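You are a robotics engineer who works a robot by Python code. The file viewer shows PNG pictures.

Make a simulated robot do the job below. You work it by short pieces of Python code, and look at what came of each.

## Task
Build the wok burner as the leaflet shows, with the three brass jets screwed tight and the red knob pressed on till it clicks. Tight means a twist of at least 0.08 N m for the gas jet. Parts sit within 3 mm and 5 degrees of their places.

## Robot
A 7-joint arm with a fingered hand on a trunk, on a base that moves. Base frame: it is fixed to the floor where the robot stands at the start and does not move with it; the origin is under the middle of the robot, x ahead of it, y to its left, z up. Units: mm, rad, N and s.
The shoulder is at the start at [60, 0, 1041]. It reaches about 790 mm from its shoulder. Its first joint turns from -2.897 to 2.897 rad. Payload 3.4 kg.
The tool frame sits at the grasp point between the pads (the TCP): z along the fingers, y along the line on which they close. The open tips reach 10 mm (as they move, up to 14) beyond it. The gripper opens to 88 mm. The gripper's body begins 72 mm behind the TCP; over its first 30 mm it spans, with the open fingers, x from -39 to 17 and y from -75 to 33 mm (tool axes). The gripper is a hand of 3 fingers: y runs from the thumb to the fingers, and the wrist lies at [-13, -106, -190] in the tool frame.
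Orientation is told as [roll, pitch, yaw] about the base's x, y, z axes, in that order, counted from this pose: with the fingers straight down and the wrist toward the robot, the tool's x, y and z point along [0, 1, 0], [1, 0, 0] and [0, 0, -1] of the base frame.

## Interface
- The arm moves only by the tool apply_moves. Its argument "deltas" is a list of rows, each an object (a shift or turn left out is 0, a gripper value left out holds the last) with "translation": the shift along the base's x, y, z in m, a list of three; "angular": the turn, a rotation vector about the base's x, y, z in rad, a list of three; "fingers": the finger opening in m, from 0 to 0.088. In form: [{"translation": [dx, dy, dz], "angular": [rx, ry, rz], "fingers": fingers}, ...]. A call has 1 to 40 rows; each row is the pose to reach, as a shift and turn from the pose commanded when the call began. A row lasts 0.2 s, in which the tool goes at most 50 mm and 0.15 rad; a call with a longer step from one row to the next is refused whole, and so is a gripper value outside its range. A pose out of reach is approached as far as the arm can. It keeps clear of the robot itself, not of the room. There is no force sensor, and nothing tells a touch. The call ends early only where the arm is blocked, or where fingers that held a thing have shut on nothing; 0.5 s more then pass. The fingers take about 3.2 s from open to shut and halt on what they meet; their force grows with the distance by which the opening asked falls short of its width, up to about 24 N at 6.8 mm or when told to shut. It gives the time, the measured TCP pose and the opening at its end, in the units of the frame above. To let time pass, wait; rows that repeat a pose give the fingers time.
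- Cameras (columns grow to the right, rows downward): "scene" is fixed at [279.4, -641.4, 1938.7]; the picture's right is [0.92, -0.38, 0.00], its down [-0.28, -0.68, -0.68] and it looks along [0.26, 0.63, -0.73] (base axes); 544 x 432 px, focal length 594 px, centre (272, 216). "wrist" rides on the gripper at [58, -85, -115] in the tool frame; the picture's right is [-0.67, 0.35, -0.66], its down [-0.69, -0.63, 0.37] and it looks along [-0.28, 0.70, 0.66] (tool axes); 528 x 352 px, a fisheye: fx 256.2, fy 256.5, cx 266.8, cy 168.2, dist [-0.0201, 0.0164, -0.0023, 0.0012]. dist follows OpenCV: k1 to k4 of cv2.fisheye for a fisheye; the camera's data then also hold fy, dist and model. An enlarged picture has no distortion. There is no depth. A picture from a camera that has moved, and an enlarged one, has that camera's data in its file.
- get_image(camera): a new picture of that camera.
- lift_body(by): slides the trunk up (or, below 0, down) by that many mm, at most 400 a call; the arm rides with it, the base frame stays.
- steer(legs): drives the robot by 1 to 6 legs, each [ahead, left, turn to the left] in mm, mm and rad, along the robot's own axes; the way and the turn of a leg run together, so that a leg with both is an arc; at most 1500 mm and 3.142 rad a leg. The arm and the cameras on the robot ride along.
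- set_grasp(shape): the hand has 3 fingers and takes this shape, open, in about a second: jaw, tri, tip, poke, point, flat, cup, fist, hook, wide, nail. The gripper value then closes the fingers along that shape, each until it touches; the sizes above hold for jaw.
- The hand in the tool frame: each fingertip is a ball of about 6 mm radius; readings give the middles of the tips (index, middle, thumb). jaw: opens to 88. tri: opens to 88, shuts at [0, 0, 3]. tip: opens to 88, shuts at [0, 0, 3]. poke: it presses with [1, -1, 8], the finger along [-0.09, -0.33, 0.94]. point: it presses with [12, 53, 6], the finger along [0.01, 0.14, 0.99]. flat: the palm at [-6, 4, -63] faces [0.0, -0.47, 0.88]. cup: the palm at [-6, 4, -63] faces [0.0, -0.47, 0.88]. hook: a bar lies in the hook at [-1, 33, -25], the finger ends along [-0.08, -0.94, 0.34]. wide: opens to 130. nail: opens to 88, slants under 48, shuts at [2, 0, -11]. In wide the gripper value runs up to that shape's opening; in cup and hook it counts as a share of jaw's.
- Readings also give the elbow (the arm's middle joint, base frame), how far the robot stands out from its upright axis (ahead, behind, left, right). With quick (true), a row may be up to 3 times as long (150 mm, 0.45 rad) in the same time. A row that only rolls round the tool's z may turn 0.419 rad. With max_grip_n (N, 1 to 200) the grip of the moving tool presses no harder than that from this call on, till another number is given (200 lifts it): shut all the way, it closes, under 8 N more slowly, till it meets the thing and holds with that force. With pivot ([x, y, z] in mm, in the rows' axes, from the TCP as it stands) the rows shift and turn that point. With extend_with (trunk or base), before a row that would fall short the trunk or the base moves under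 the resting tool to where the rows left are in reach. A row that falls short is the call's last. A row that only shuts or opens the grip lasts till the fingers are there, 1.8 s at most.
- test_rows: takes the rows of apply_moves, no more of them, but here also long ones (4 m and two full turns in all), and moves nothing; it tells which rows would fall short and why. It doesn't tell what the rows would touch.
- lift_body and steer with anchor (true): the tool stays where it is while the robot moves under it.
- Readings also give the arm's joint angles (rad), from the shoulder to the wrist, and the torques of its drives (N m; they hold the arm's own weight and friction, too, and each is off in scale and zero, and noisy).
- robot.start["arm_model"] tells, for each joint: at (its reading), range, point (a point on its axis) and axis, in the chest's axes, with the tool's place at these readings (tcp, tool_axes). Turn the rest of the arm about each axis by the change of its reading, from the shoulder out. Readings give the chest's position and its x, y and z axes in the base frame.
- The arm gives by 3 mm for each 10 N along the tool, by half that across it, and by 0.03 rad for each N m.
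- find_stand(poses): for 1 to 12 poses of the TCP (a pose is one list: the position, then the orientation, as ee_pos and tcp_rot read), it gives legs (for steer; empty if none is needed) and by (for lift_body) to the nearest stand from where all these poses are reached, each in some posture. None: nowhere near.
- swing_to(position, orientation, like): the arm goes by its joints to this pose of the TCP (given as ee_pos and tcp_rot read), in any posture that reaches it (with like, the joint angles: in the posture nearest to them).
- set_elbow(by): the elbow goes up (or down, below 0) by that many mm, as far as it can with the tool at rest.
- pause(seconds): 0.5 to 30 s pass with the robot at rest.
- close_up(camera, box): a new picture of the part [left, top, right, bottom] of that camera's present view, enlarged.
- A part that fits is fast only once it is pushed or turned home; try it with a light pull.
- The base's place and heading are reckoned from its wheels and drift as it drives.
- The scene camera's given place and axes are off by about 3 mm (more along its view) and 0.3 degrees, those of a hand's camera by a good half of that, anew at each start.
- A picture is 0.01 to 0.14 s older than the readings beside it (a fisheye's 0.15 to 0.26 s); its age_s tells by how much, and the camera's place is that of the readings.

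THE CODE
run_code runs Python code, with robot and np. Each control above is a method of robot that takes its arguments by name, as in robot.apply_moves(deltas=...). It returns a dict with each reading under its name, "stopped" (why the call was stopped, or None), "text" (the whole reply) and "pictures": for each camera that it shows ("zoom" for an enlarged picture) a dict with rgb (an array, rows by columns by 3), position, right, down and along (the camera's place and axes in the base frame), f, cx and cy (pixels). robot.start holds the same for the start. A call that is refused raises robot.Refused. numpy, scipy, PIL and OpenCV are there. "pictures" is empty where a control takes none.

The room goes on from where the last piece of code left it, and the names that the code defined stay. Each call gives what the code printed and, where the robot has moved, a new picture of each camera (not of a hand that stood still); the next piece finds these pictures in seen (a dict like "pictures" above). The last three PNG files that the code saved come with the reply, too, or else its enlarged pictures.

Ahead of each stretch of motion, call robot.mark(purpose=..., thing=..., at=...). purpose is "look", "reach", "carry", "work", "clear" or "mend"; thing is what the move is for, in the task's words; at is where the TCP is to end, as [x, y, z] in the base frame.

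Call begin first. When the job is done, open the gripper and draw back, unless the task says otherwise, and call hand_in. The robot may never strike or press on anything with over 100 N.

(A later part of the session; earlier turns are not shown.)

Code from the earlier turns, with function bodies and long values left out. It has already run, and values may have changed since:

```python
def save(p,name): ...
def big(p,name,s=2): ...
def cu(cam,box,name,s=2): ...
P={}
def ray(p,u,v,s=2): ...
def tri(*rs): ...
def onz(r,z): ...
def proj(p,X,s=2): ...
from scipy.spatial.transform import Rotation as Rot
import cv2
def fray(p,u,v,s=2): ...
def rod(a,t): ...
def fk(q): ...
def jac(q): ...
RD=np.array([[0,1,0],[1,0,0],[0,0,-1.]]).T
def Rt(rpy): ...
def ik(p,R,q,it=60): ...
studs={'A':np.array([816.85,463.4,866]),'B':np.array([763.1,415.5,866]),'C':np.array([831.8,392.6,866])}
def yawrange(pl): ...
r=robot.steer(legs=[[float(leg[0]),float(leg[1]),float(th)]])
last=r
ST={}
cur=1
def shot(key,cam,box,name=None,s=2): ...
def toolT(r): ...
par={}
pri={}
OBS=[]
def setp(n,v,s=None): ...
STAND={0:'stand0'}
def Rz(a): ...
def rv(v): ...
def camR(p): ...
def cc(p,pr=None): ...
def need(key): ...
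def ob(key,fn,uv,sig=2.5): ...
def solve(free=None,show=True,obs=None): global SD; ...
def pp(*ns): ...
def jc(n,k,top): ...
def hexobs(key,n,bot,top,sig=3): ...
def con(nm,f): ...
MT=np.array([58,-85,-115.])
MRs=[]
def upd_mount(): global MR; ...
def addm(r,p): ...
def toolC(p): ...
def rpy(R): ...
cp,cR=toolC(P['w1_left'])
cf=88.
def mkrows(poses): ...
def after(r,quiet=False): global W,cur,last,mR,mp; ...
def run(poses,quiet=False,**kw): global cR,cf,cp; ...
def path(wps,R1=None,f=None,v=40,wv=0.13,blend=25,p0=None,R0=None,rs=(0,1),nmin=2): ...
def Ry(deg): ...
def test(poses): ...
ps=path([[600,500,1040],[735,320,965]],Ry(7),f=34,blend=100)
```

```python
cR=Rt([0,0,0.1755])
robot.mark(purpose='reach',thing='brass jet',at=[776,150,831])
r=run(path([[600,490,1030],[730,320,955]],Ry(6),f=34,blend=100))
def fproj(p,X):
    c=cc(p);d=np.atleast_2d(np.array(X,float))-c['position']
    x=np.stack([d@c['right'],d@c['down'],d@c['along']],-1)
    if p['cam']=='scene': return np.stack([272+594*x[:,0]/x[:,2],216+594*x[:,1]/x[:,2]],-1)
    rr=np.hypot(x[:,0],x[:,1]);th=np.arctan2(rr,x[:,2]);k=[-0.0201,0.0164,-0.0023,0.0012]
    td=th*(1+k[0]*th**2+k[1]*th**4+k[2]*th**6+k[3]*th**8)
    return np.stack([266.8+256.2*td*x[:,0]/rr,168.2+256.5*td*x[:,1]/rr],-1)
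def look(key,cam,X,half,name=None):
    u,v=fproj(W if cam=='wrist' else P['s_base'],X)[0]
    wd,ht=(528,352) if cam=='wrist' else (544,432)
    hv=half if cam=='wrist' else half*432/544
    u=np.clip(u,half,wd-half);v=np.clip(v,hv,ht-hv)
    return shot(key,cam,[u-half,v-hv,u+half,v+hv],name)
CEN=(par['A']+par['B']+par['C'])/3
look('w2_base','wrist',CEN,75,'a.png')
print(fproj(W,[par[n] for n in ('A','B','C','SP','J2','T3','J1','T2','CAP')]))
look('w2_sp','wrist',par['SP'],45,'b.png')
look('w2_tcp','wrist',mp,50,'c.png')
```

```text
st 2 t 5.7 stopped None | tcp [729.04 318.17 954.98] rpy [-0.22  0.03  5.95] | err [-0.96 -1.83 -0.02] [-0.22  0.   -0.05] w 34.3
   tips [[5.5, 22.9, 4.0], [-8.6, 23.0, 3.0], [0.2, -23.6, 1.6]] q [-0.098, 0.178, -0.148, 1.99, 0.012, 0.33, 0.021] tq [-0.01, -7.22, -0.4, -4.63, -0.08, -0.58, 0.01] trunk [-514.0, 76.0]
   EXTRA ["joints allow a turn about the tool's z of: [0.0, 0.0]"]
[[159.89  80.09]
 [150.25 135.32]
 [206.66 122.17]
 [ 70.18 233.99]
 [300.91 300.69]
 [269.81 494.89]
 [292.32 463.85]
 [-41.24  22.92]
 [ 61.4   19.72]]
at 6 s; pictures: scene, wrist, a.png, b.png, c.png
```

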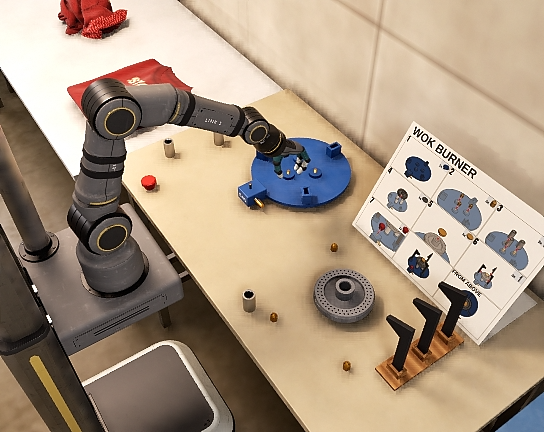

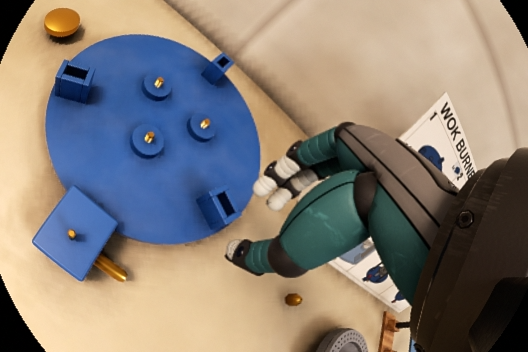

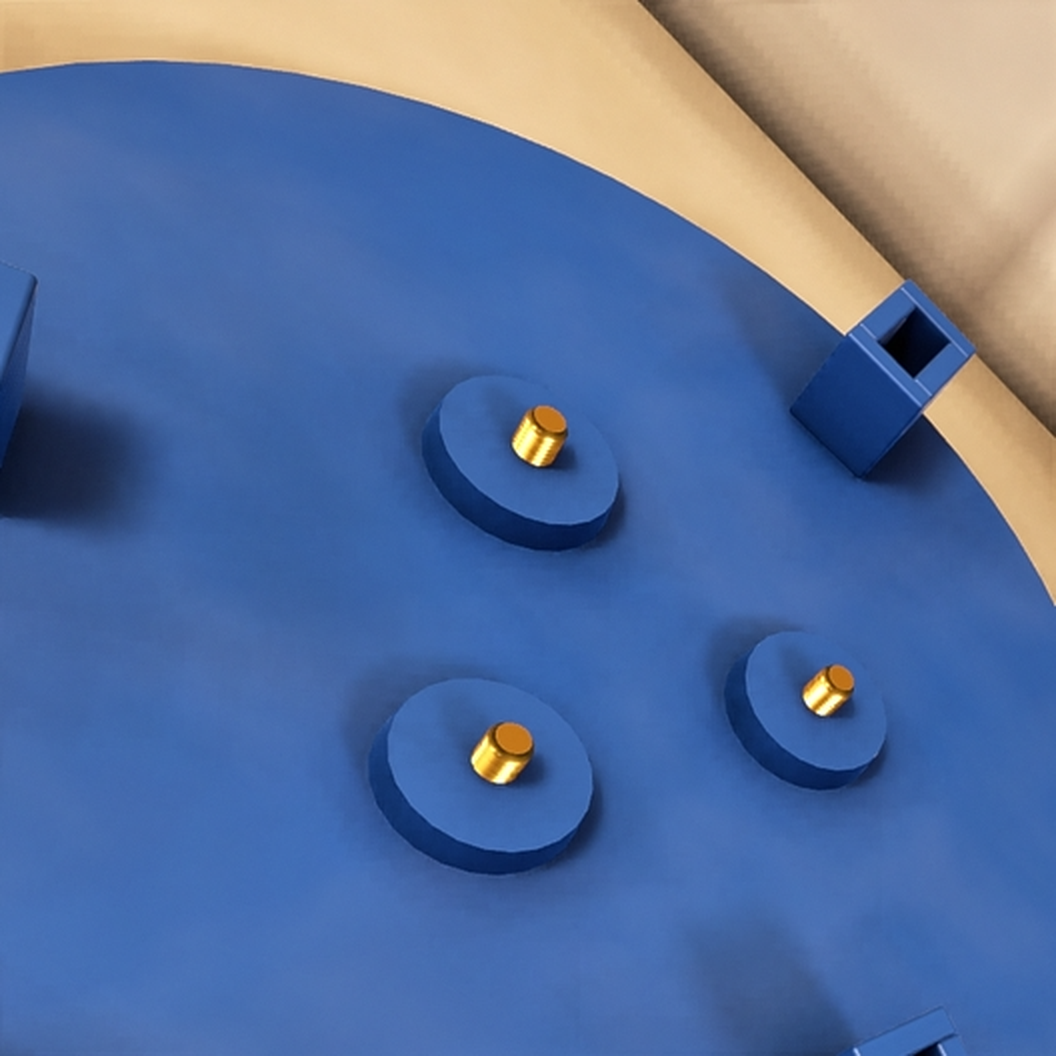

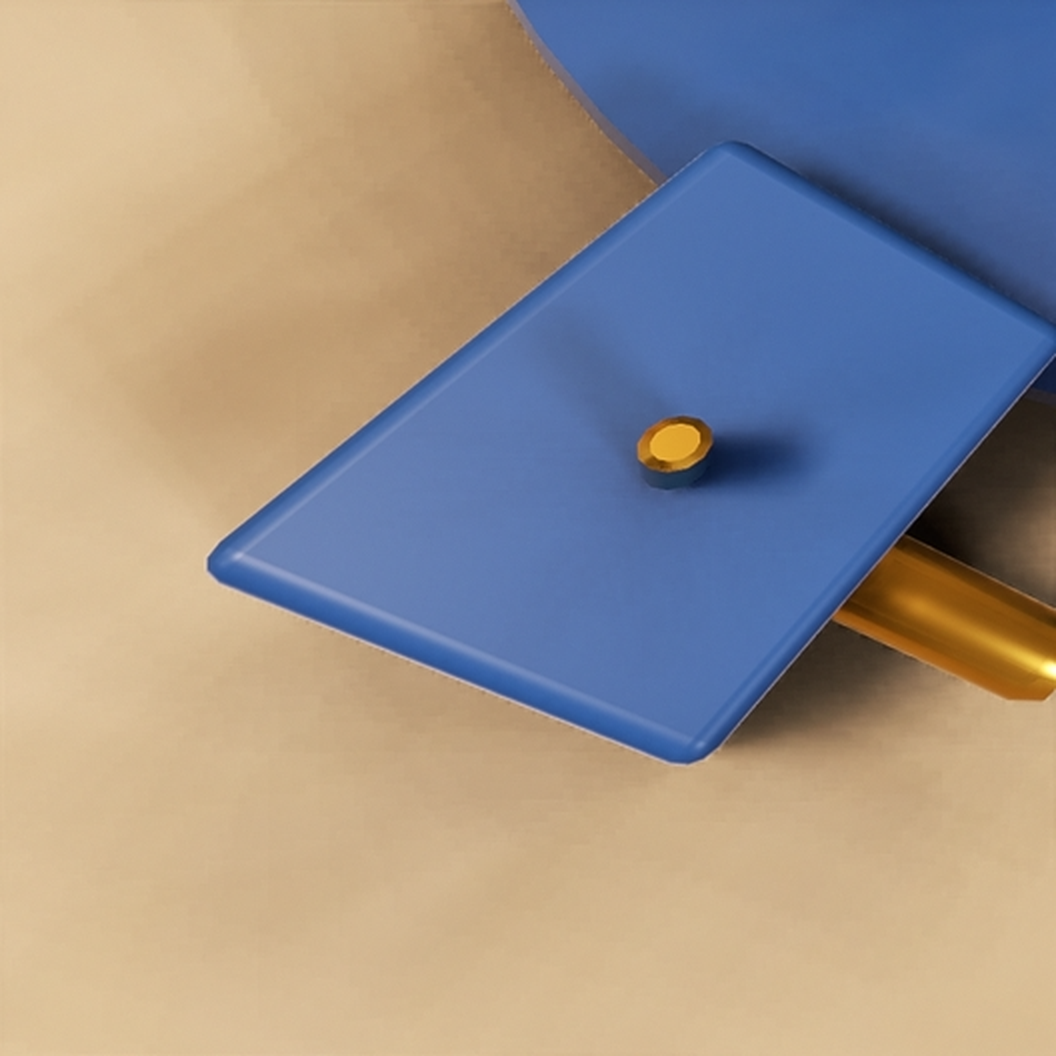

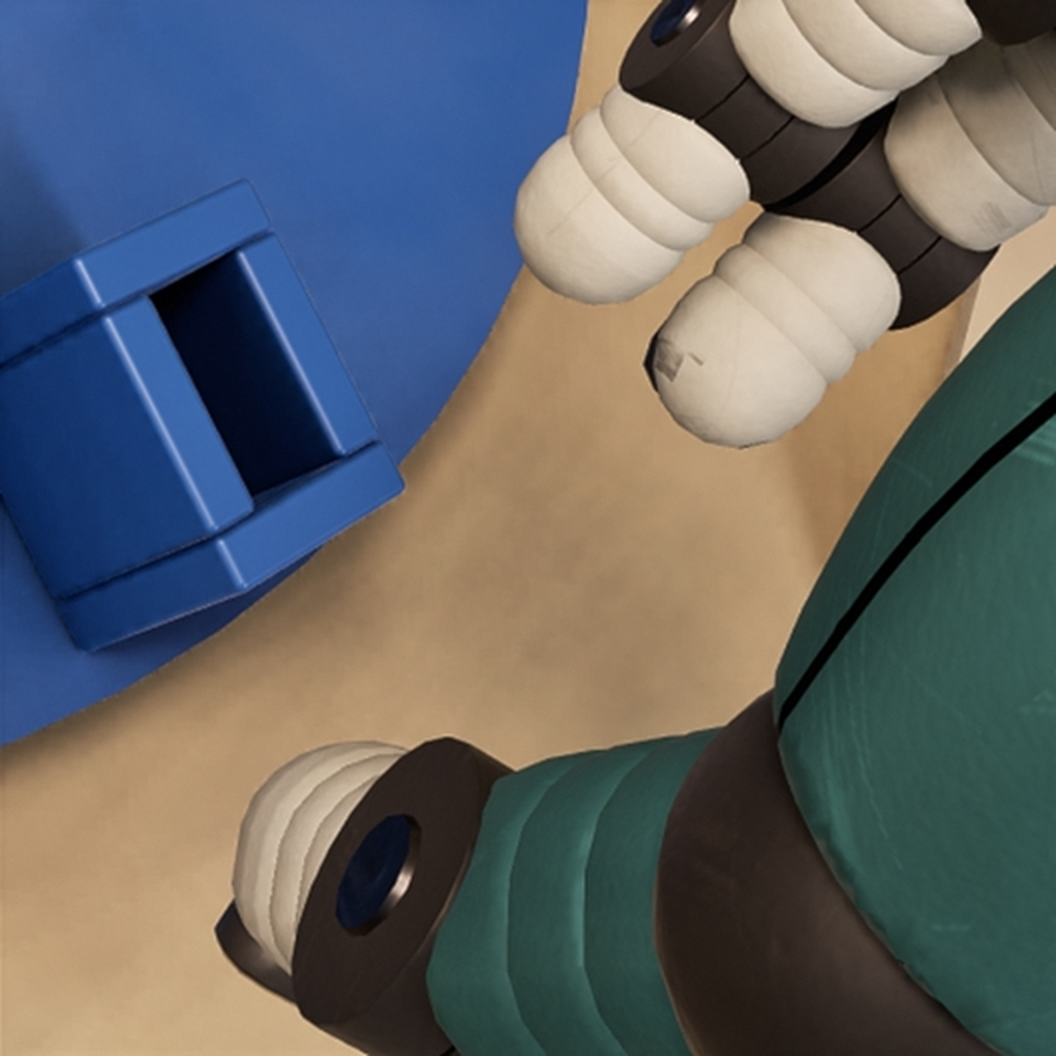

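```python
for n,uv in [('A',(549,420)),('B',(514,739)),('C',(839,678))]: ob('w2_base',n,uv)
ob('w2_sp','SP',(675,441))
def ballob(key,i,uvs,rad=6.0):
    need(key);p=P[key];tip=np.array(ST[p['st']]['fingertips'][i])
    def f(pr,c):
        t,R=toolS(p['st'],pr);X=t+R@tip
        return np.array([np.linalg.norm(np.cross(X-o,d))-pr['ball'][0] for o,d in [ray(c,*uv) for uv in uvs]])/0.4
    OBS.append((key,'ball%d'%i,f))
setp('ball',6,0.5)
def toolS(st,pr=None):
    pr=pr or par
    p=ST[st]['W'];R=camR(p);t=np.array(p['position'],float);n='n%d'%st
    if n in pr: t=t+pr[n][:3];R=rv(pr[n][3:])@R
    R=R@MR.T
    return t-R@MT,R
ballob('w2_tcp',0,[(514,215),(528,170),(545,285),(600,303),(650,290)])
ballob('w2_tcp',1,[(660,392),(690,433),(742,448),(790,430),(672,320)])
look('w2_j2','wrist',par['J2'],40,'a.png')
look('w2_s1','wrist',[740,510,870],45,'b.png')
shot('w2_cap','wrist',[35,0,90,55],'c.png')
print(r['ee_pos'],r['tcp_rot'])
```

```text
[728.3, 317.8, 955.1] [-0.005, 0.0, 0.102]
at 6 s; pictures: a.png, b.png, c.png
```

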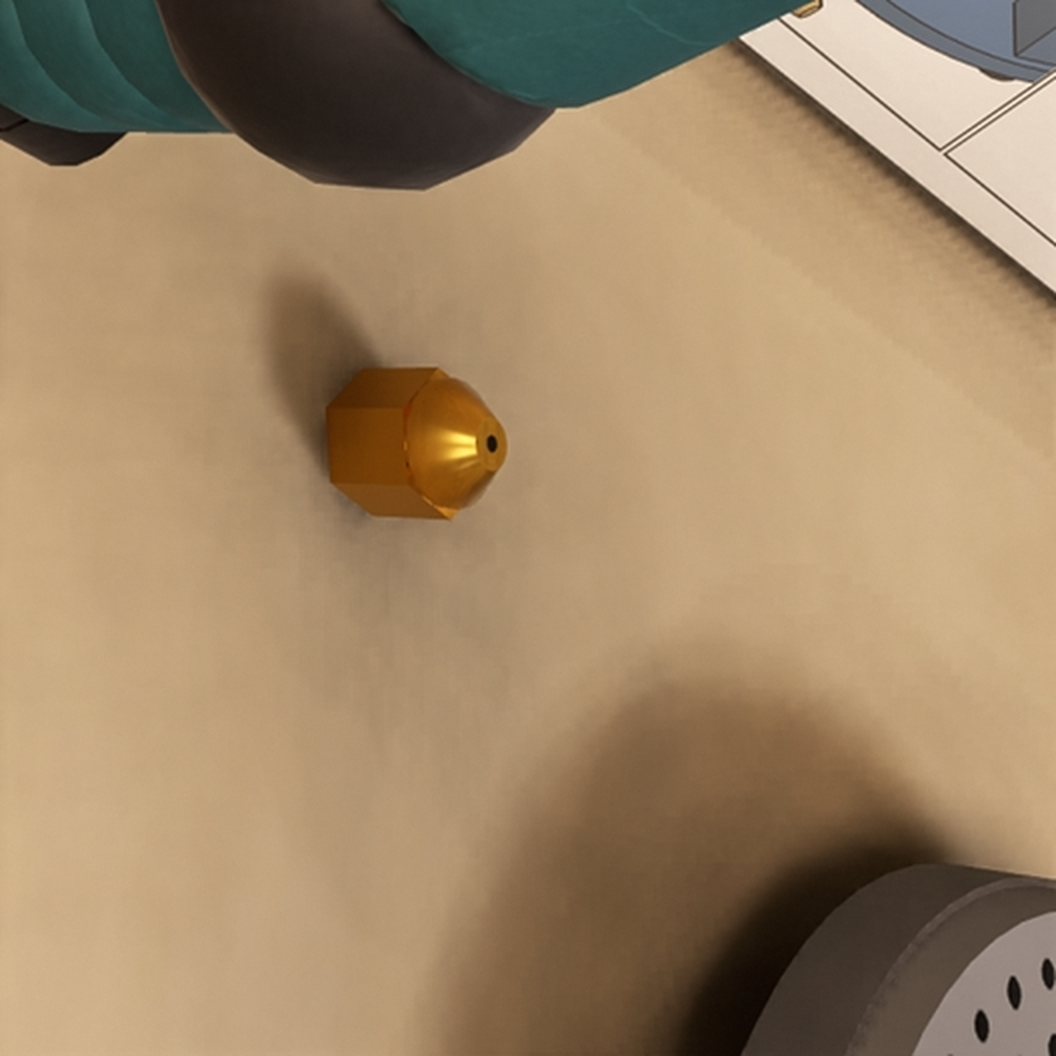

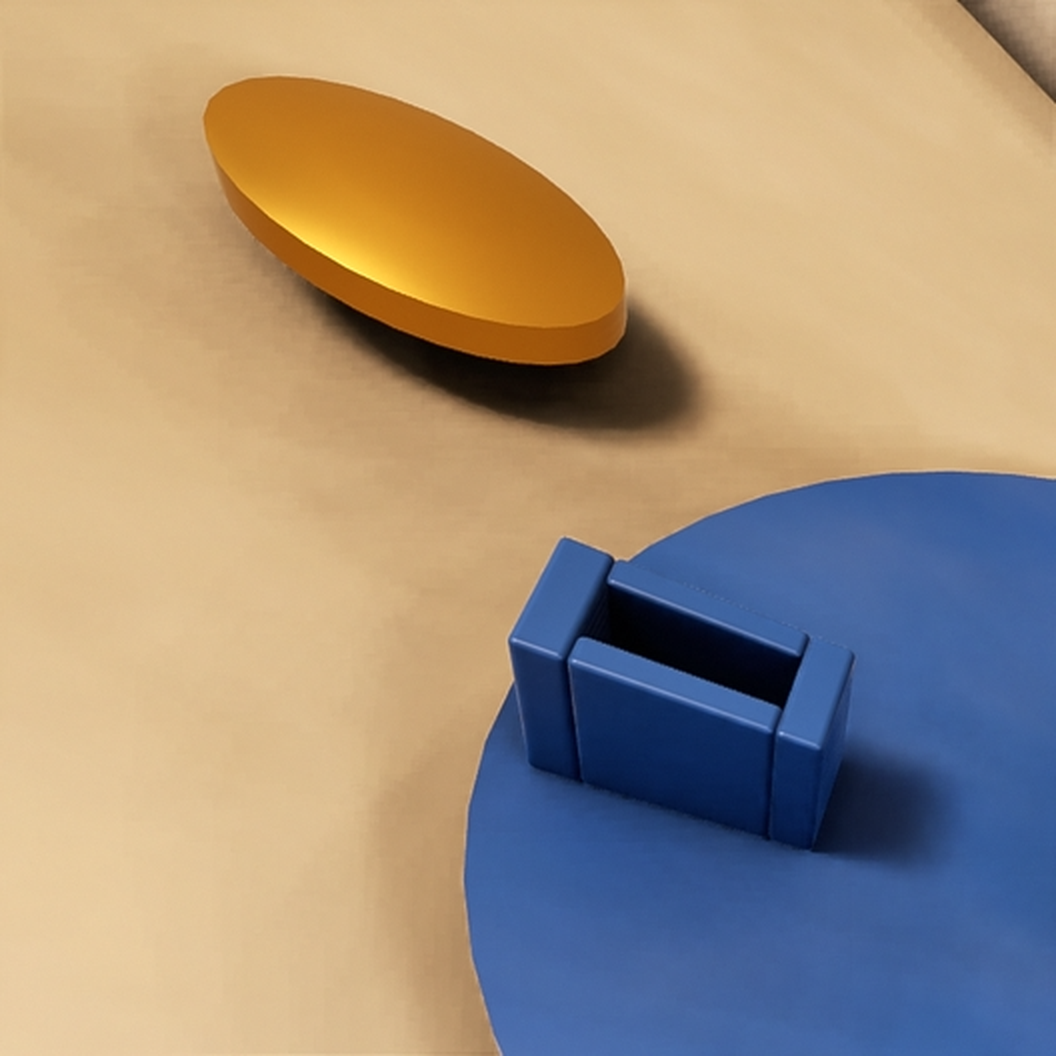

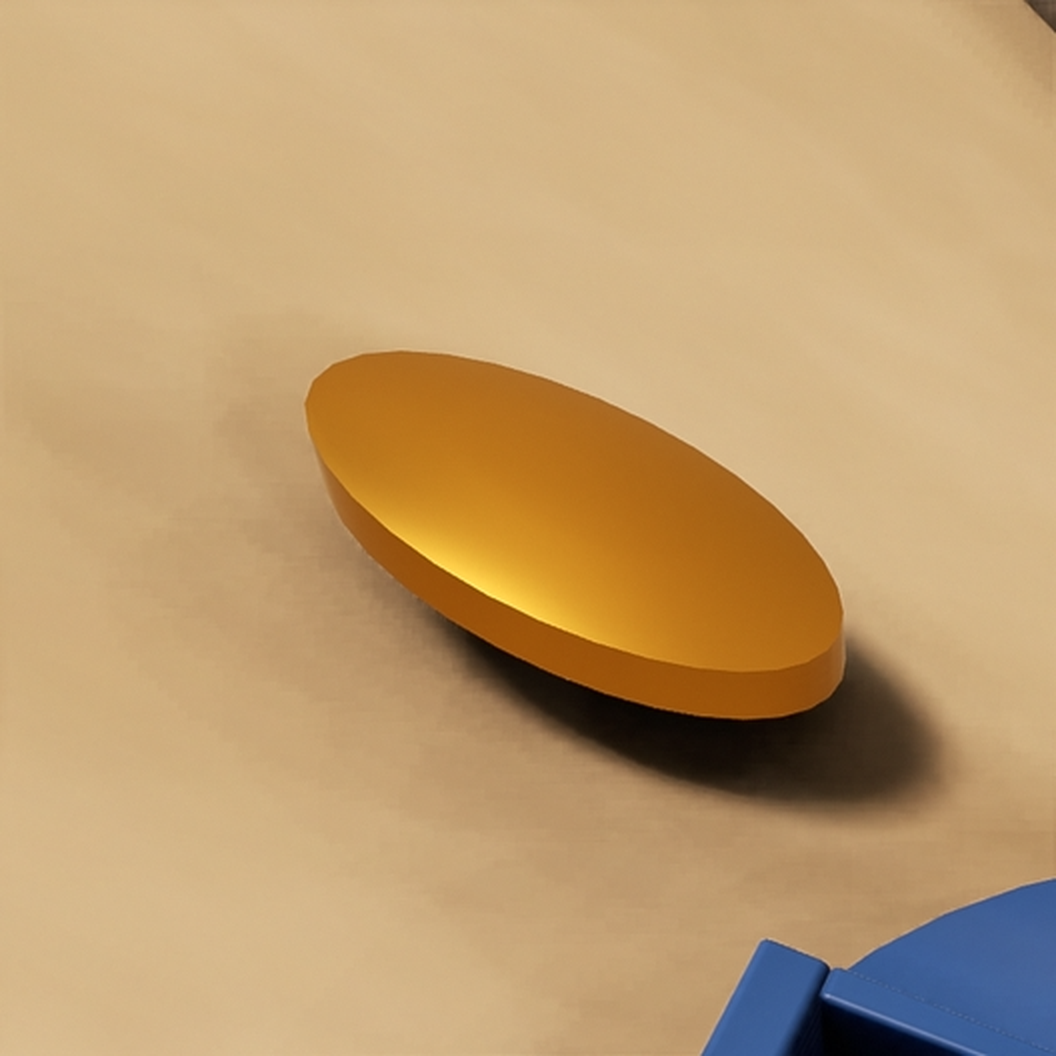

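```python
ob('w2_j2','J2',(491,443))
solve()
hexobs('w2_j2','J2',[(362,367),(327,408),(331,482),(371,516)],[(437,368),(405,407),(411,484),(452,519)])
solve();pp(*par)
```

```text
rms 0.37 bad []
rms 0.38 bad []
sc_t [-2.757, -2.217, 0.537] +- [3.934, 2.996, 3.294]
sc_r [-0.0015, 0.0012, -0.0106] +- [0.002, 0.003, 0.002]
w_t [-1.183, -1.669, 0.797] +- [0.371, 0.38, 1.747]
w_r [0.0023, -0.0016, -0.0019] +- [0.001, 0.002, 0.001]
stand0 [-0.045, 0.55, -0.007] +- [1.124, 1.423, 0.002]
A [829.408, 463.506, 857.923] +- [1.575, 0.842, 1.721]
B [774.541, 415.047, 857.922] +- [1.46, 0.745, 1.721]
C [843.732, 391.807, 857.924] +- [1.573, 0.807, 1.721]
T1 [510.917, 647.147, 867.188] +- [1.389, 0.724, 1.49]
T2 [656.471, 642.155, 867.218] +- [1.501, 0.806, 1.493]
T3 [527.157, 75.956, 867.212] +- [1.316, 1.193, 1.482]
K [423.331, 544.17, 843.263] +- [1.305, 0.698, 1.6]
SP [656.035, 391.403, 875.836] +- [1.255, 0.643, 1.578]
H [729.162, 8.241, 874.739] +- [1.477, 1.338, 1.726]
CAP [780.472, 618.805, 838.123] +- [1.56, 0.964, 1.729]
J1 [565.348, 25.011, 840.033] +- [1.296, 1.147, 1.509]
J2 [779.318, 151.176, 840.032] +- [1.301, 0.964, 1.485]
J3 [657.421, -143.497, 840.071] +- [1.411, 1.377, 1.514]
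VC1 [637.461, 363.078, 857.904] +- [1.525, 1.24, 1.969]
VC2 [628.644, 409.121, 857.19] +- [1.539, 1.245, 1.961]
n0 [-0.0, 0.0005, -0.0177, -0.0, 0.0002, -0.0] +- [0.25, 0.25, 0.247, 0.001, 0.001, 0.001]
n1 [0.0178, -0.0065, 0.0383, -0.0, -0.0002, 0.0002] +- [0.248, 0.248, 0.246, 0.001, 0.001, 0.001]
jet [8.651, 13.972, 22.08] +- [0.072, 0.207, 0.273]
J2a [-0.415] +- [0.012]
J1a [-0.0793] +- [0.024]
J3a [-0.0289] +- [0.015]
zt [817.965] +- [1.524]
tube_h [49.241] +- [0.718]
n2 [-0.0159, 0.0081, -0.0219, 0.0001, 0.0, -0.0001] +- [0.248, 0.247, 0.246, 0.001, 0.001, 0.001]
ball [5.683] +- [0.219]
at 6 s; pictures: none, as the robot has not moved
```

```python
R1=Ry(6.2)
g=par['J2']-R1@np.array([-1.6,-0.3,0]);g[2]=853
off=mp-cp
r=run(path([g-off+[0,0,35],g-off],rv([np.radians(0.2),0,0])@R1,blend=30))
look('w3_j2','wrist',par['J2']+[0,0,5],45,'a.png')
look('s3_j2','scene',par['J2']+[0,0,5],30,'b.png')
print(fproj(W,[par[n] for n in ('A','B','C','SP','H','T3','J1')]))
look('w3_base','wrist',par['C'],40,'c.png')
```

```text
st 3 t 7.6 stopped None | tcp [781.46 153.28 850.06] rpy [ 0.14 -0.13  5.92] | err [ 1.06 -1.35 -2.96] [-0.05 -0.12 -0.28] w 34.3
   tips [[5.5, 22.9, 4.0], [-8.6, 23.0, 3.0], [0.2, -23.6, 1.6]] q [0.672, 0.627, 0.26, 1.74, 0.511, 0.223, -0.902] tq [0.05, -10.3, 1.22, -3.78, 0.11, -0.36, -0.03] trunk [-514.0, 76.0]
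   EXTRA ["joints allow a turn about the tool's z of: [2.443, -1.571]"]
[[  81.12  -75.5 ]
 [  42.09  -51.4 ]
 [ 123.04  -45.15]
 [-131.64  -15.32]
 [ 376.29  384.7 ]
 [ 158.53  635.79]
 [ 233.93  554.15]]
at 8 s; pictures: scene, wrist, a.png, b.png, c.png
```

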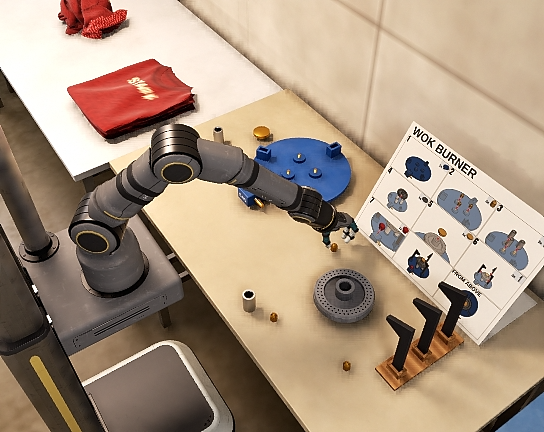

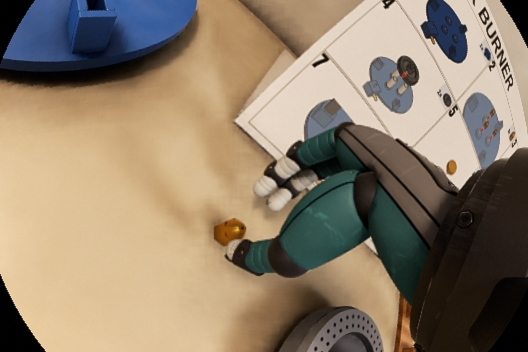

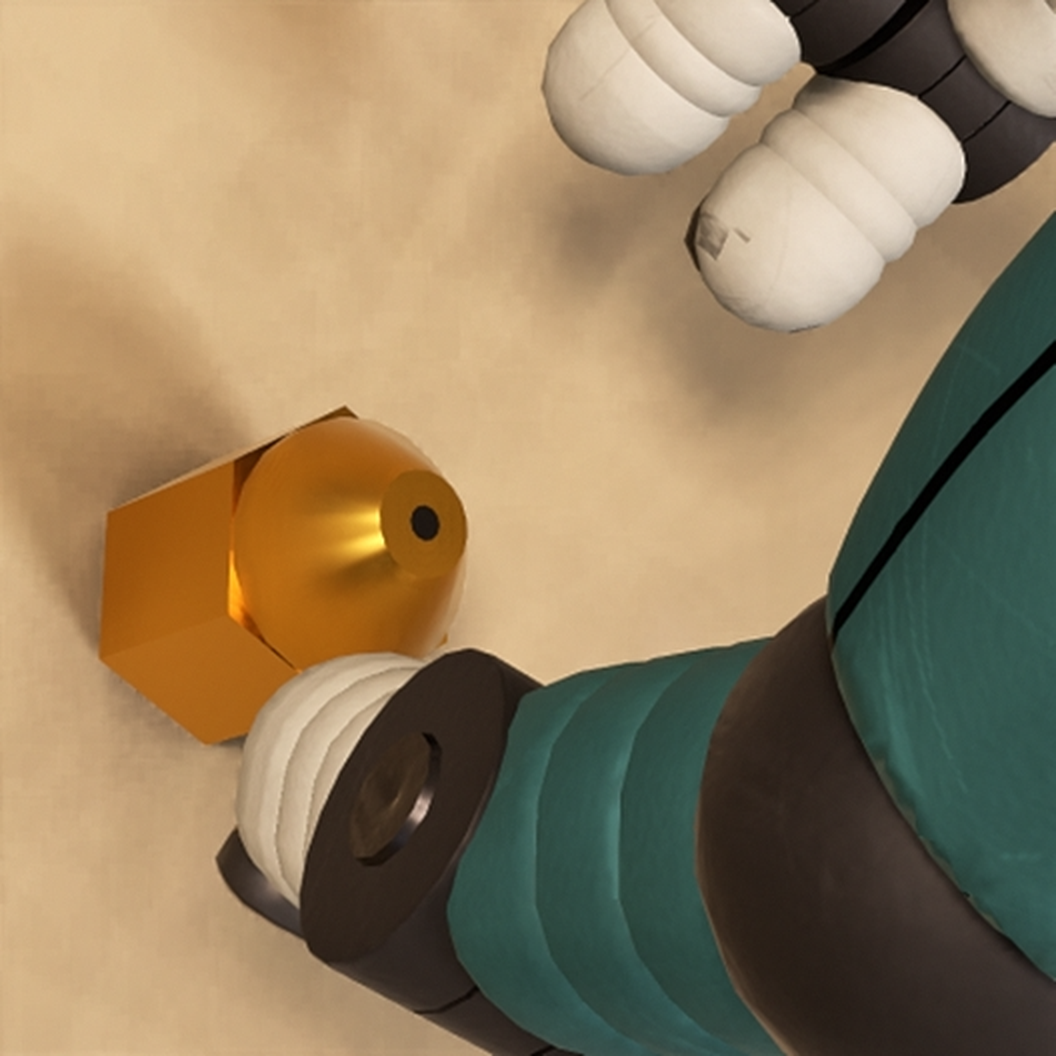

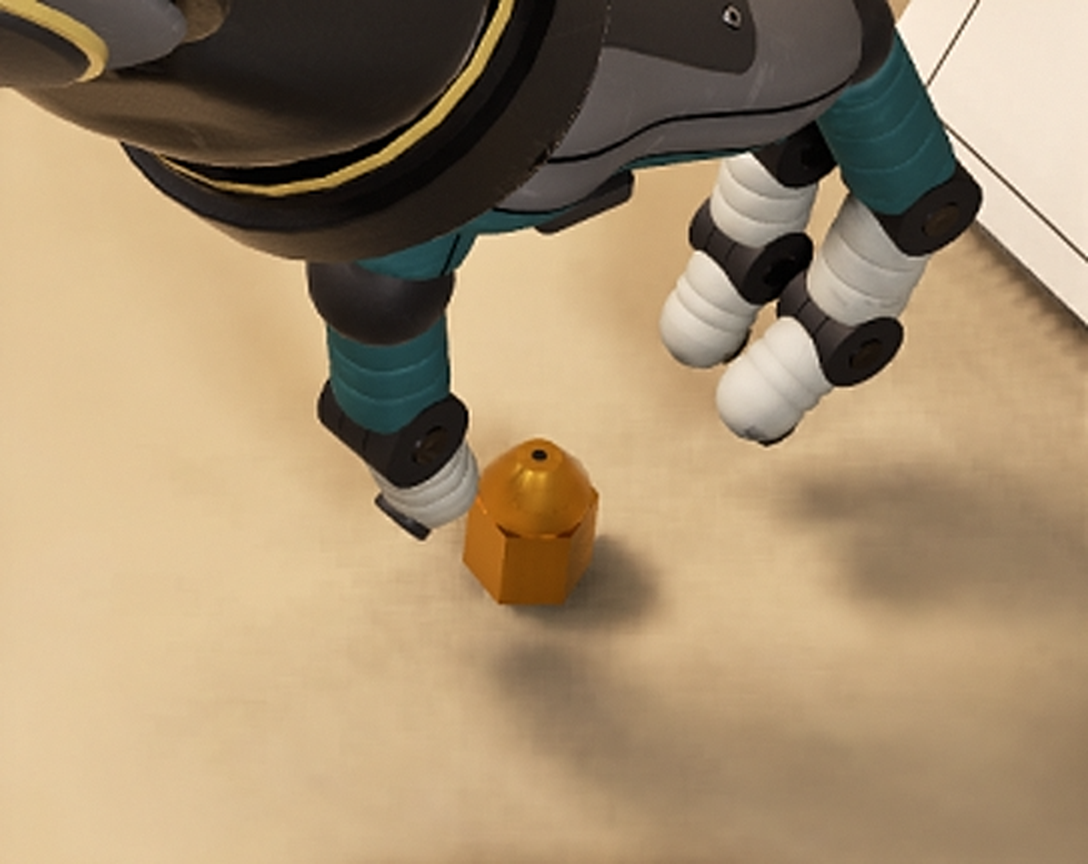

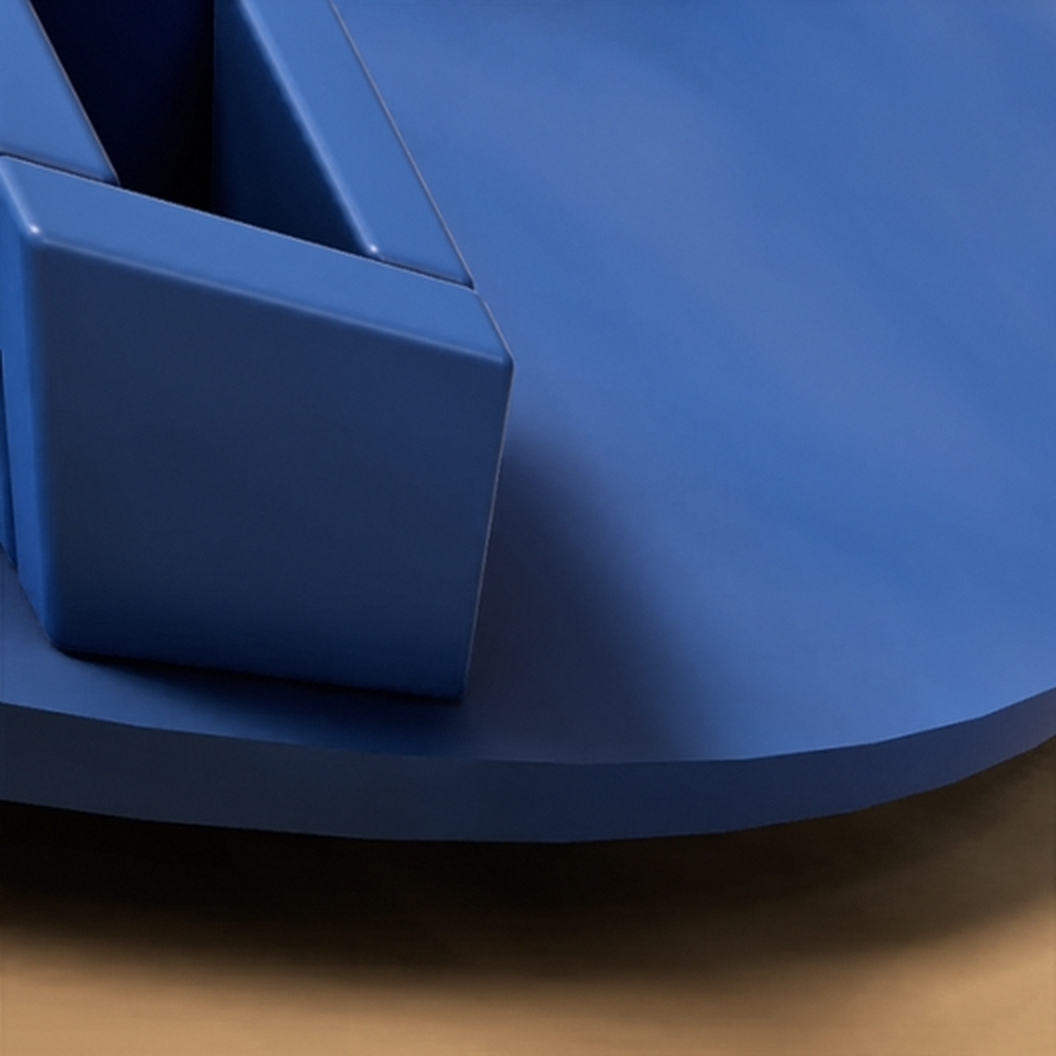

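```python
ob('w3_j2','J2',(425,523));ob('s3_j2','J2',(540,455))
hexobs('w3_j2','J2',[(107,513),(99,657),(207,745)],[(346,406),(234,460),(229,616)],4)
ballob('w3_j2',0,[(541,88),(553,122),(585,158),(635,175),(690,161),(549,48)])
ballob('w3_j2',1,[(707,285),(745,320),(792,332),(838,317),(868,293)])
ballob('s3_j2',0,[(659,325),(668,351),(700,368),(730,357),(665,305)])
ballob('s3_j2',1,[(716,400),(724,424),(722,380),(740,437),(790,428)])
solve();pp('w_t','w_r','zt','J2','jet','A','ball','n2','n3')
def intool(X,st=None):
    t,R=toolS(st or cur);return R.T@(X-t)
print(intool(par['J2']),np.degrees(par['J2a'])+30)
print(r['ee_pos'],r['tcp_rot'])
```

```text
rms 0.55 bad []
w_t [-0.728, -2.002, 0.654] +- [0.281, 0.252, 0.67]
w_r [0.0014, -0.0042, 0.0008] +- [0.001, 0.001, 0.001]
zt [818.36] +- [0.423]
J2 [776.775, 153.739, 840.364] +- [0.34, 0.278, 0.363]
jet [8.625, 13.955, 21.992] +- [0.062, 0.177, 0.211]
A [827.499, 463.931, 858.774] +- [0.737, 0.712, 0.742]
ball [5.633] +- [0.135]
n2 [-0.703, 0.322, -0.443, 0.001, 0.001, -0.0] +- [0.214, 0.221, 0.226, 0.001, 0.001, 0.001]
n3 [0.532, -0.315, 0.293, -0.0, -0.001, -0.0] +- [0.229, 0.232, 0.237, 0.001, 0.001, 0.001]
[ 1.34 -5.19 10.04] [6.45]
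[781.5, 153.2, 851.8] [0.004, -0.001, 0.104]
at 8 s; pictures: none, as the robot has not moved
```

```python
NS=np.array([.7]*3+[0.0015]*3)
for n in par:
    if n[0]=='n' and n[1:].isdigit(): pri[n]=(np.zeros(6),NS)
def need(key):
    p=P[key]
    if 'n%d'%p['st'] not in par: setp('n%d'%p['st'],np.zeros(6),NS)
solve();pp('w_t','w_r','zt','J2','jet','A','ball','n0','n1','n2','n3')
print(intool(par['J2']),np.linalg.norm(par['A']-par['B']),np.linalg.norm(par['A']-par['C']),np.linalg.norm(par['C']-par['B']))
for st in (2,3):
    s=ST[st];Rc=np.array(s['chest axes']).T
    p,R,_,_=fk(np.array(s['joint angles']))
    print(st,s['chest position'],s['chest axes'][0],'fk',Rc@p+s['chest position'],'ee',s['ee_pos'],'cam',toolC(s['W'])[0],'fit',toolS(st)[0],'cmd',s['cmd'][0])
```

```text
rms 0.5 bad []
w_t [-0.956, -1.951, 1.324] +- [0.363, 0.346, 0.84]
w_r [0.0012, -0.0031, -0.0007] +- [0.002, 0.002, 0.002]
zt [818.285] +- [0.673]
J2 [777.226, 153.419, 840.267] +- [0.652, 0.622, 0.633]
jet [8.611, 13.938, 22.002] +- [0.063, 0.179, 0.216]
A [827.643, 463.987, 858.322] +- [0.956, 0.891, 0.934]
ball [5.612] +- [0.135]
n0 [0.0072, 0.0122, 0.0123, -0.0002, 0.0005, -0.0001] +- [0.697, 0.697, 0.656, 0.001, 0.001, 0.001]
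n1 [0.138, -0.169, 0.12, 0.0, -0.001, 0.0] +- [0.656, 0.66, 0.647, 0.001, 0.001, 0.001]
n2 [-1.09, 0.728, -0.202, 0.001, 0.001, -0.0] +- [0.532, 0.552, 0.558, 0.001, 0.001, 0.001]
n3 [0.968, -0.612, 0.125, -0.0, -0.0, -0.0] +- [0.592, 0.599, 0.602, 0.001, 0.001, 0.001]
[ 1.32 -5.16  9.96] 72.85812945879438 72.77477390004918 72.5695479708728
2 [213.7, 238.3, 1040.3] [0.9846, 0.1748, 0.0003] fk [730.21 319.09 954.87] ee [728.3, 317.8, 955.1] cam [729.   318.25 954.92] fit [727.76 319.05 954.57] cmd [730. 320. 955.]
3 [213.9, 237.9, 1040.3] [0.9846, 0.1748, 0.0001] fk [783.48 153.72 849.94] ee [781.5, 153.2, 851.8] cam [781.46 153.28 850.06] fit [782.47 152.61 850.23] cmd [780.4  154.63 853.02]
at 8 s; pictures: none, as the robot has not moved
```

```python
def rel(dp,dR=None,f=None,n=3,**kw):
    R1=cR if dR is None else dR@cR
    return path([cp+np.array(dp,float)],R1,f=f,nmin=n,**kw)
t,R=toolS(cur)
d=R@(intool(par['J2'])-np.array([-1.6,0,-10]))
print(d)
r=run(path([cp+d*[1,1,0.4],cp+d],f=26,nmin=4,blend=6))
look('w4_j2','wrist',par['J2']+[0,0,-10],40,'a.png')
look('s4_j2','scene',par['J2']+[0,0,-5],25,'b.png')
```

```text
[ -5.38   2.43 -19.96]
st 4 t 9.0 stopped None | tcp [776.55 156.94 831.83] rpy [ 0.15 -0.19  5.99] | err [ 1.52 -0.11 -1.22] [-0.03 -0.18 -0.21] w 24.8
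   tips [[4.2, 19.8, 2.8], [-9.1, 19.5, 2.8], [0.4, -19.6, 2.7]] q [0.717, 0.661, 0.314, 1.773, 0.52, 0.159, -0.942] tq [-0.03, -10.41, 1.47, -3.71, 0.03, -0.32, 0.02] trunk [-514.0, 76.0]
   EXTRA ["joints allow a turn about the tool's z of: [2.443, -1.571]"]
at 9 s; pictures: scene, wrist, a.png, b.png
```

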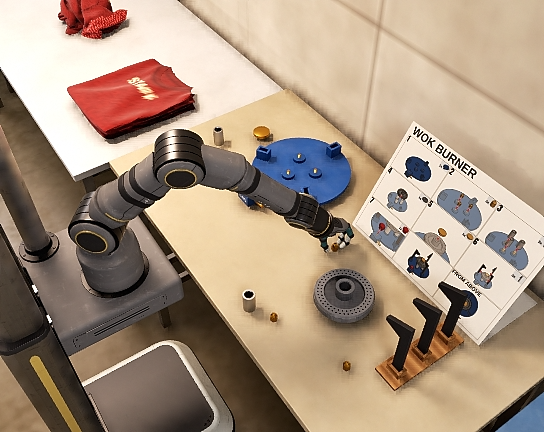

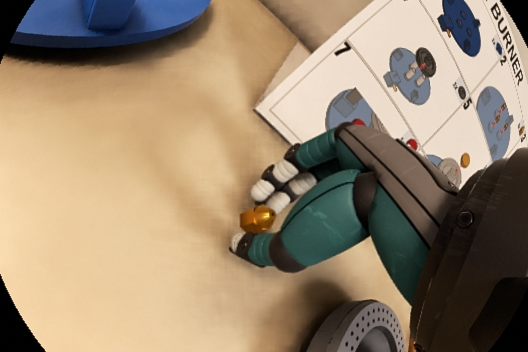

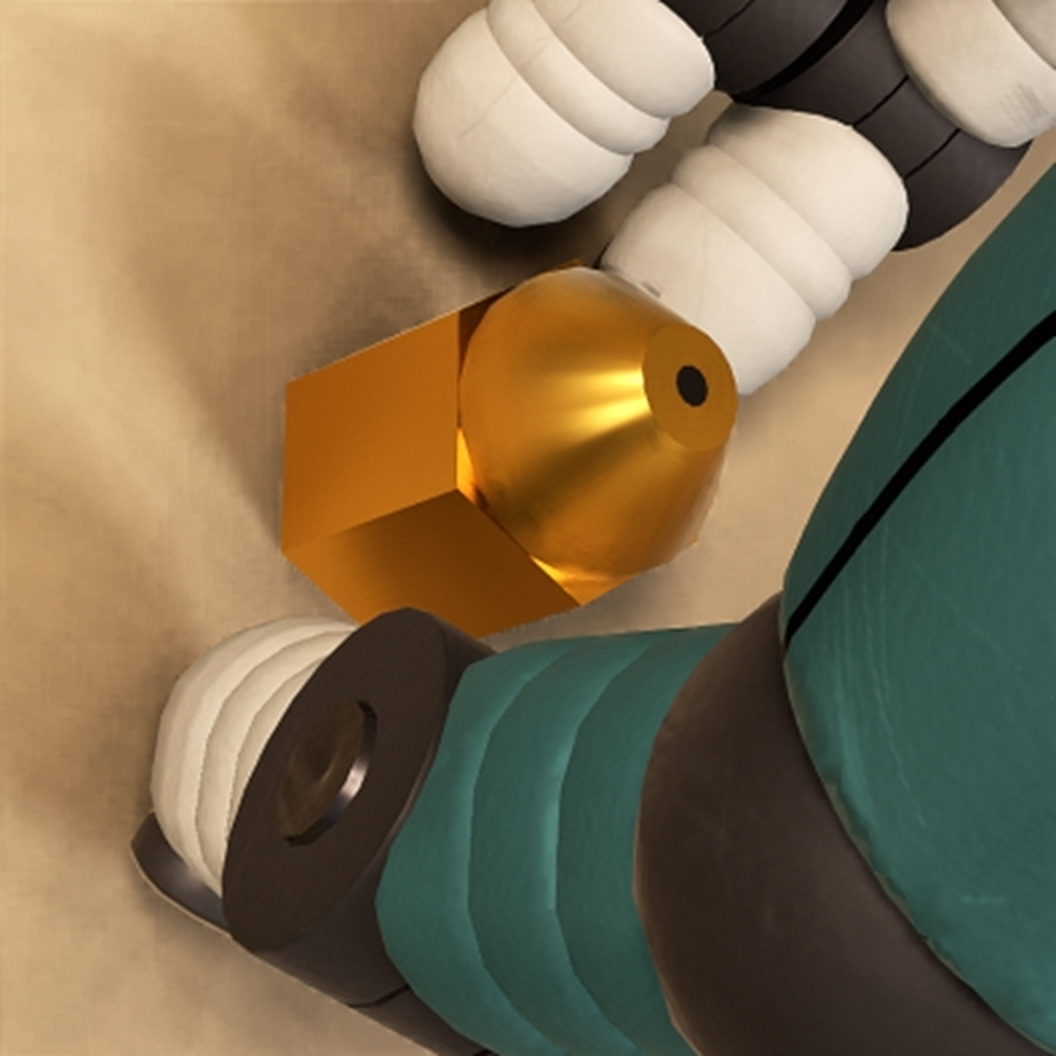

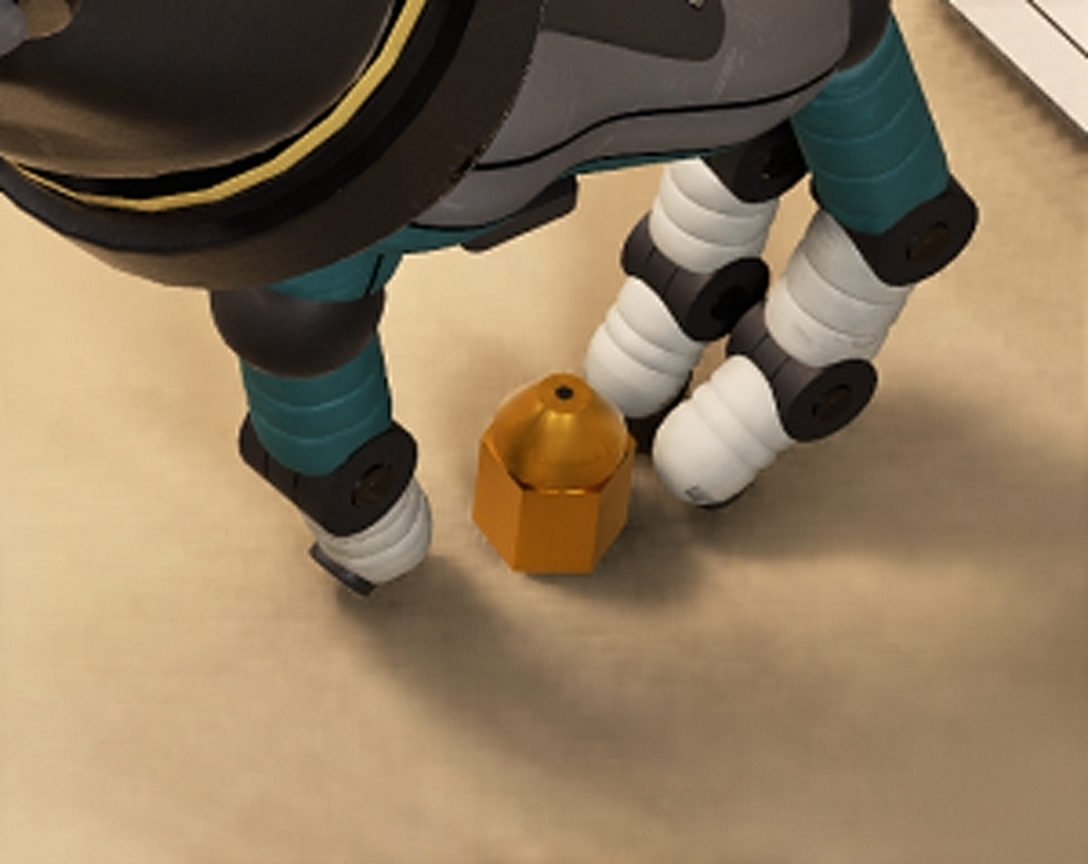

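```python
ob('w4_j2','J2',(691,386));ob('s4_j2','J2',(564,393))
hexobs('w4_j2','J2',[(287,383),(281,552)],[(581,260),(458,312),(457,489),(580,605),(698,544)],4)
ballob('w4_j2',0,[(413,120),(425,165),(470,210),(520,227),(575,213),(425,70)])
ballob('s4_j2',0,[(584,365),(598,397),(635,418),(670,404)])
ballob('s4_j2',1,[(652,452),(662,482),(660,425),(680,499)])
solve();pp('w_t','w_r','zt','J2','jet','n4')
x=intool(par['J2']);print(x)
d=toolS(cur)[1]@(x-np.array([-2,0,-9.8]));print(d)
```

```text
rms 0.92 bad [('s3_j2', 'ball1', 1.9), ('s4_j2', 'J2', 5.0), ('w4_j2', 'ball0', 2.8)]
w_t [-0.895, -1.412, 1.554] +- [0.342, 0.316, 0.786]
w_r [0.0031, -0.0024, -0.0011] +- [0.002, 0.002, 0.002]
zt [818.923] +- [0.544]
J2 [778.126, 153.803, 840.934] +- [0.507, 0.479, 0.498]
jet [8.607, 13.914, 22.024] +- [0.056, 0.152, 0.182]
n4 [-1.413, -0.789, -0.677, -0.0, 0.001, 0.0] +- [0.479, 0.481, 0.476, 0.001, 0.001, 0.001]
[-2.59  2.85 -9.83]
[ 2.89 -0.29  0.03]
at 9 s; pictures: none, as the robot has not moved
```

```python
for k,uv in [('s_head',(449,79)),('s_j2',(561,341)),('s3_j2',(540,455)),('s4_j2',(564,393))]:
    print(k,onz(ray(cc(P[k]),*uv),840.5),P[k]['f'],P[k]['cx'],P[k]['cy'])
g=robot.get_image(camera='wrist');print(g['text']); print(g['pictures']['wrist']['position'],W['position'],P['w4_j2']['position'])
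look('w4b','wrist',par['J2']+[0,0,-10],40,'a.png')
look('s4b','scene',par['J2']+[0,0,-5],25,'b.png')
print(P['w4b']['position'],P['w4b']['cx'],P['w4b']['cy'],P['w4b']['f'],P['w4_j2']['cx'],P['w4_j2']['cy'],P['w4_j2']['f'],P['s4b']['cx'],P['s4b']['cy'])
```

```text
s_head [778.24 154.6  840.5 ] 2698.7 -60.0 -86.4
s_j2 [778.11 154.19 840.5 ] 8495.8 -615.6 -227.8
s3_j2 [778.31 154.1  840.5 ] 5374.7 -297.7 -24.5
s4_j2 [780.47 154.44 840.5 ] 6456.8 -408.0 -102.2
taken
[685.6 205.4 946.7] [685.6 205.4 946.7] [685.6 205.4 946.7]
[685.6 205.4 946.7] 297.9 -64.4 1590.9 308.4 -93.3 1571.6 -409.1 -101.2
at 9 s; pictures: a.png, b.png
```

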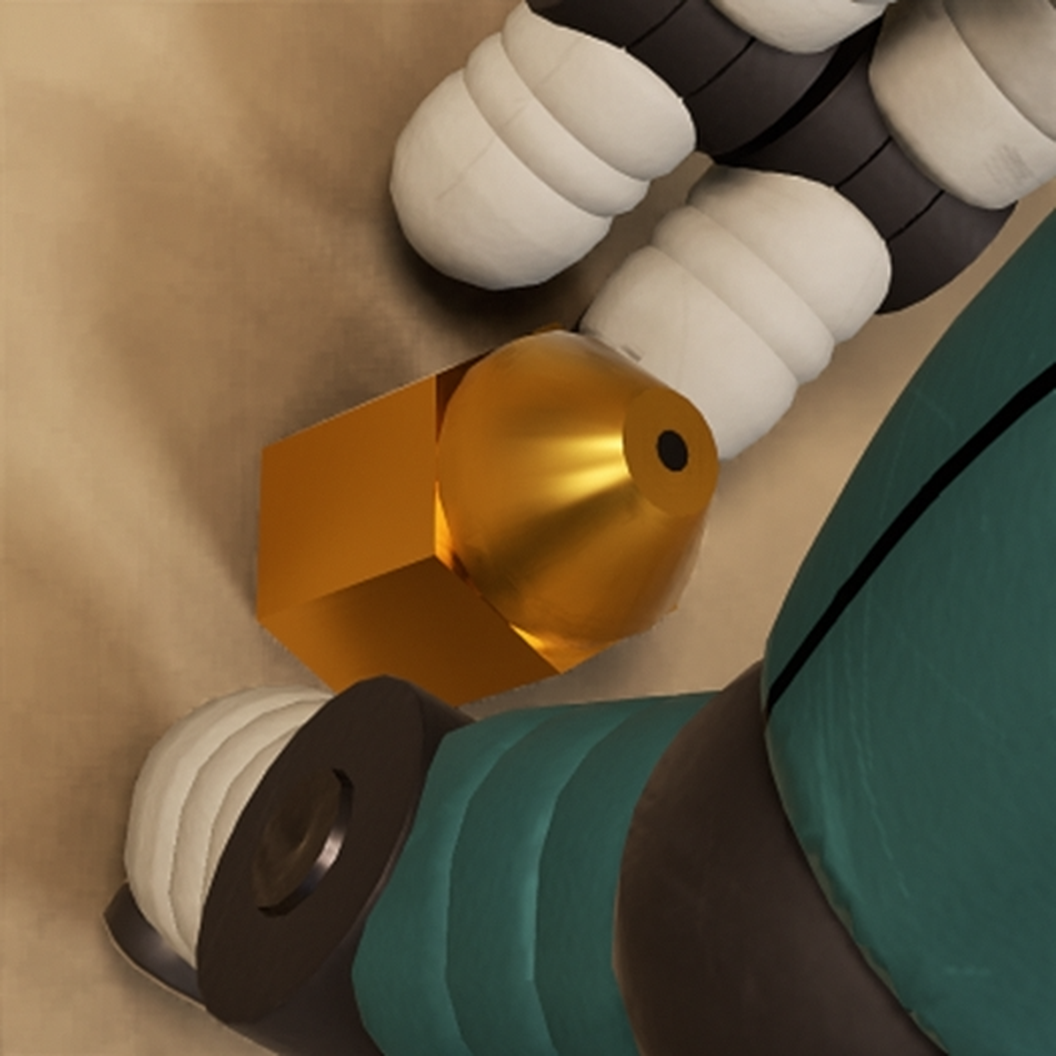

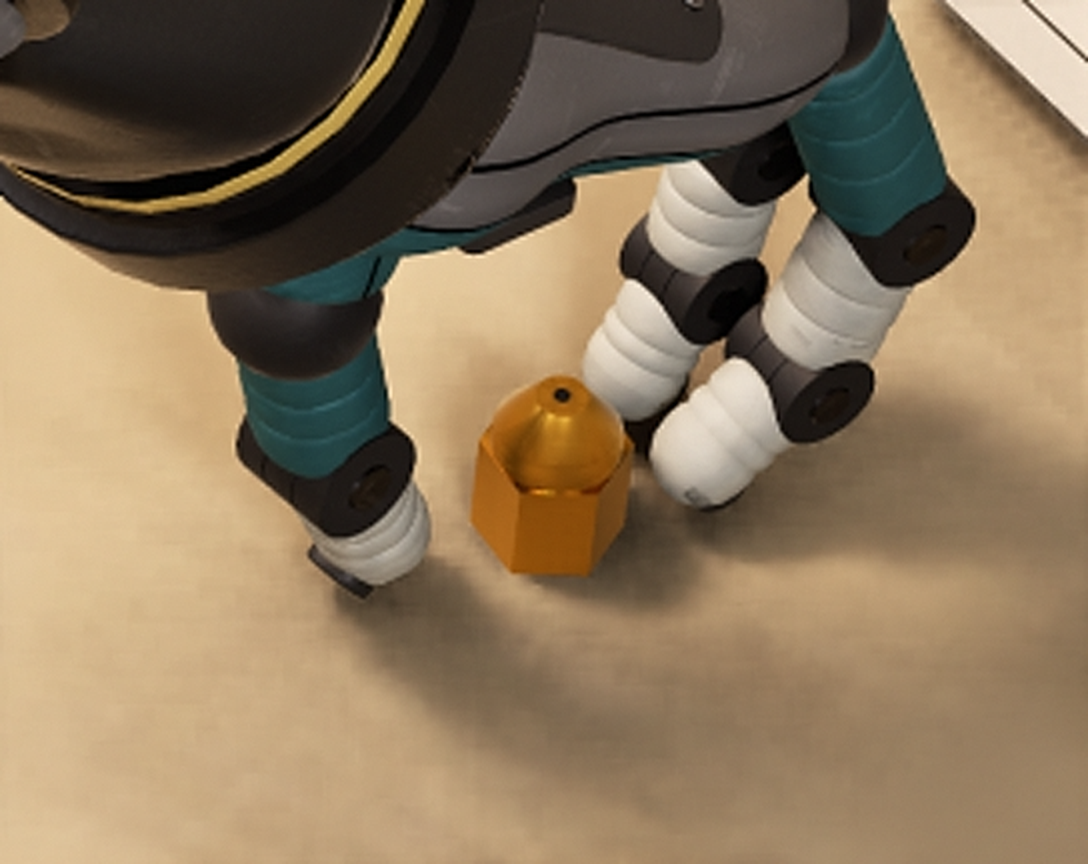

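```python
a=shot('s4_j12','scene',[230,275,300,330]);b=P['s_j12']
def gray(p): return cv2.cvtColor(p['rgb'],cv2.COLOR_RGB2GRAY).astype(np.float32)
print(cv2.phaseCorrelate(gray(b),gray(a)),a['cx'],b['cx'],a['position'],b['position'],a['right'],b['right'])
a=shot('s4_j2c','scene',[315,232,353,262],'a.png');print(a['cx'],a['cy'],a['f'])
```

```text
((0.07429653890739019, -0.020358923471405888), 0.9415893069020024) 326.4 326.4 [ 279.4 -641.4 1938.7] [ 279.4 -641.4 1938.7] [ 0.92 -0.38  0.  ] [ 0.92 -0.38  0.  ]
-615.6 -227.8 8495.8
at 9 s; pictures: a.png
```

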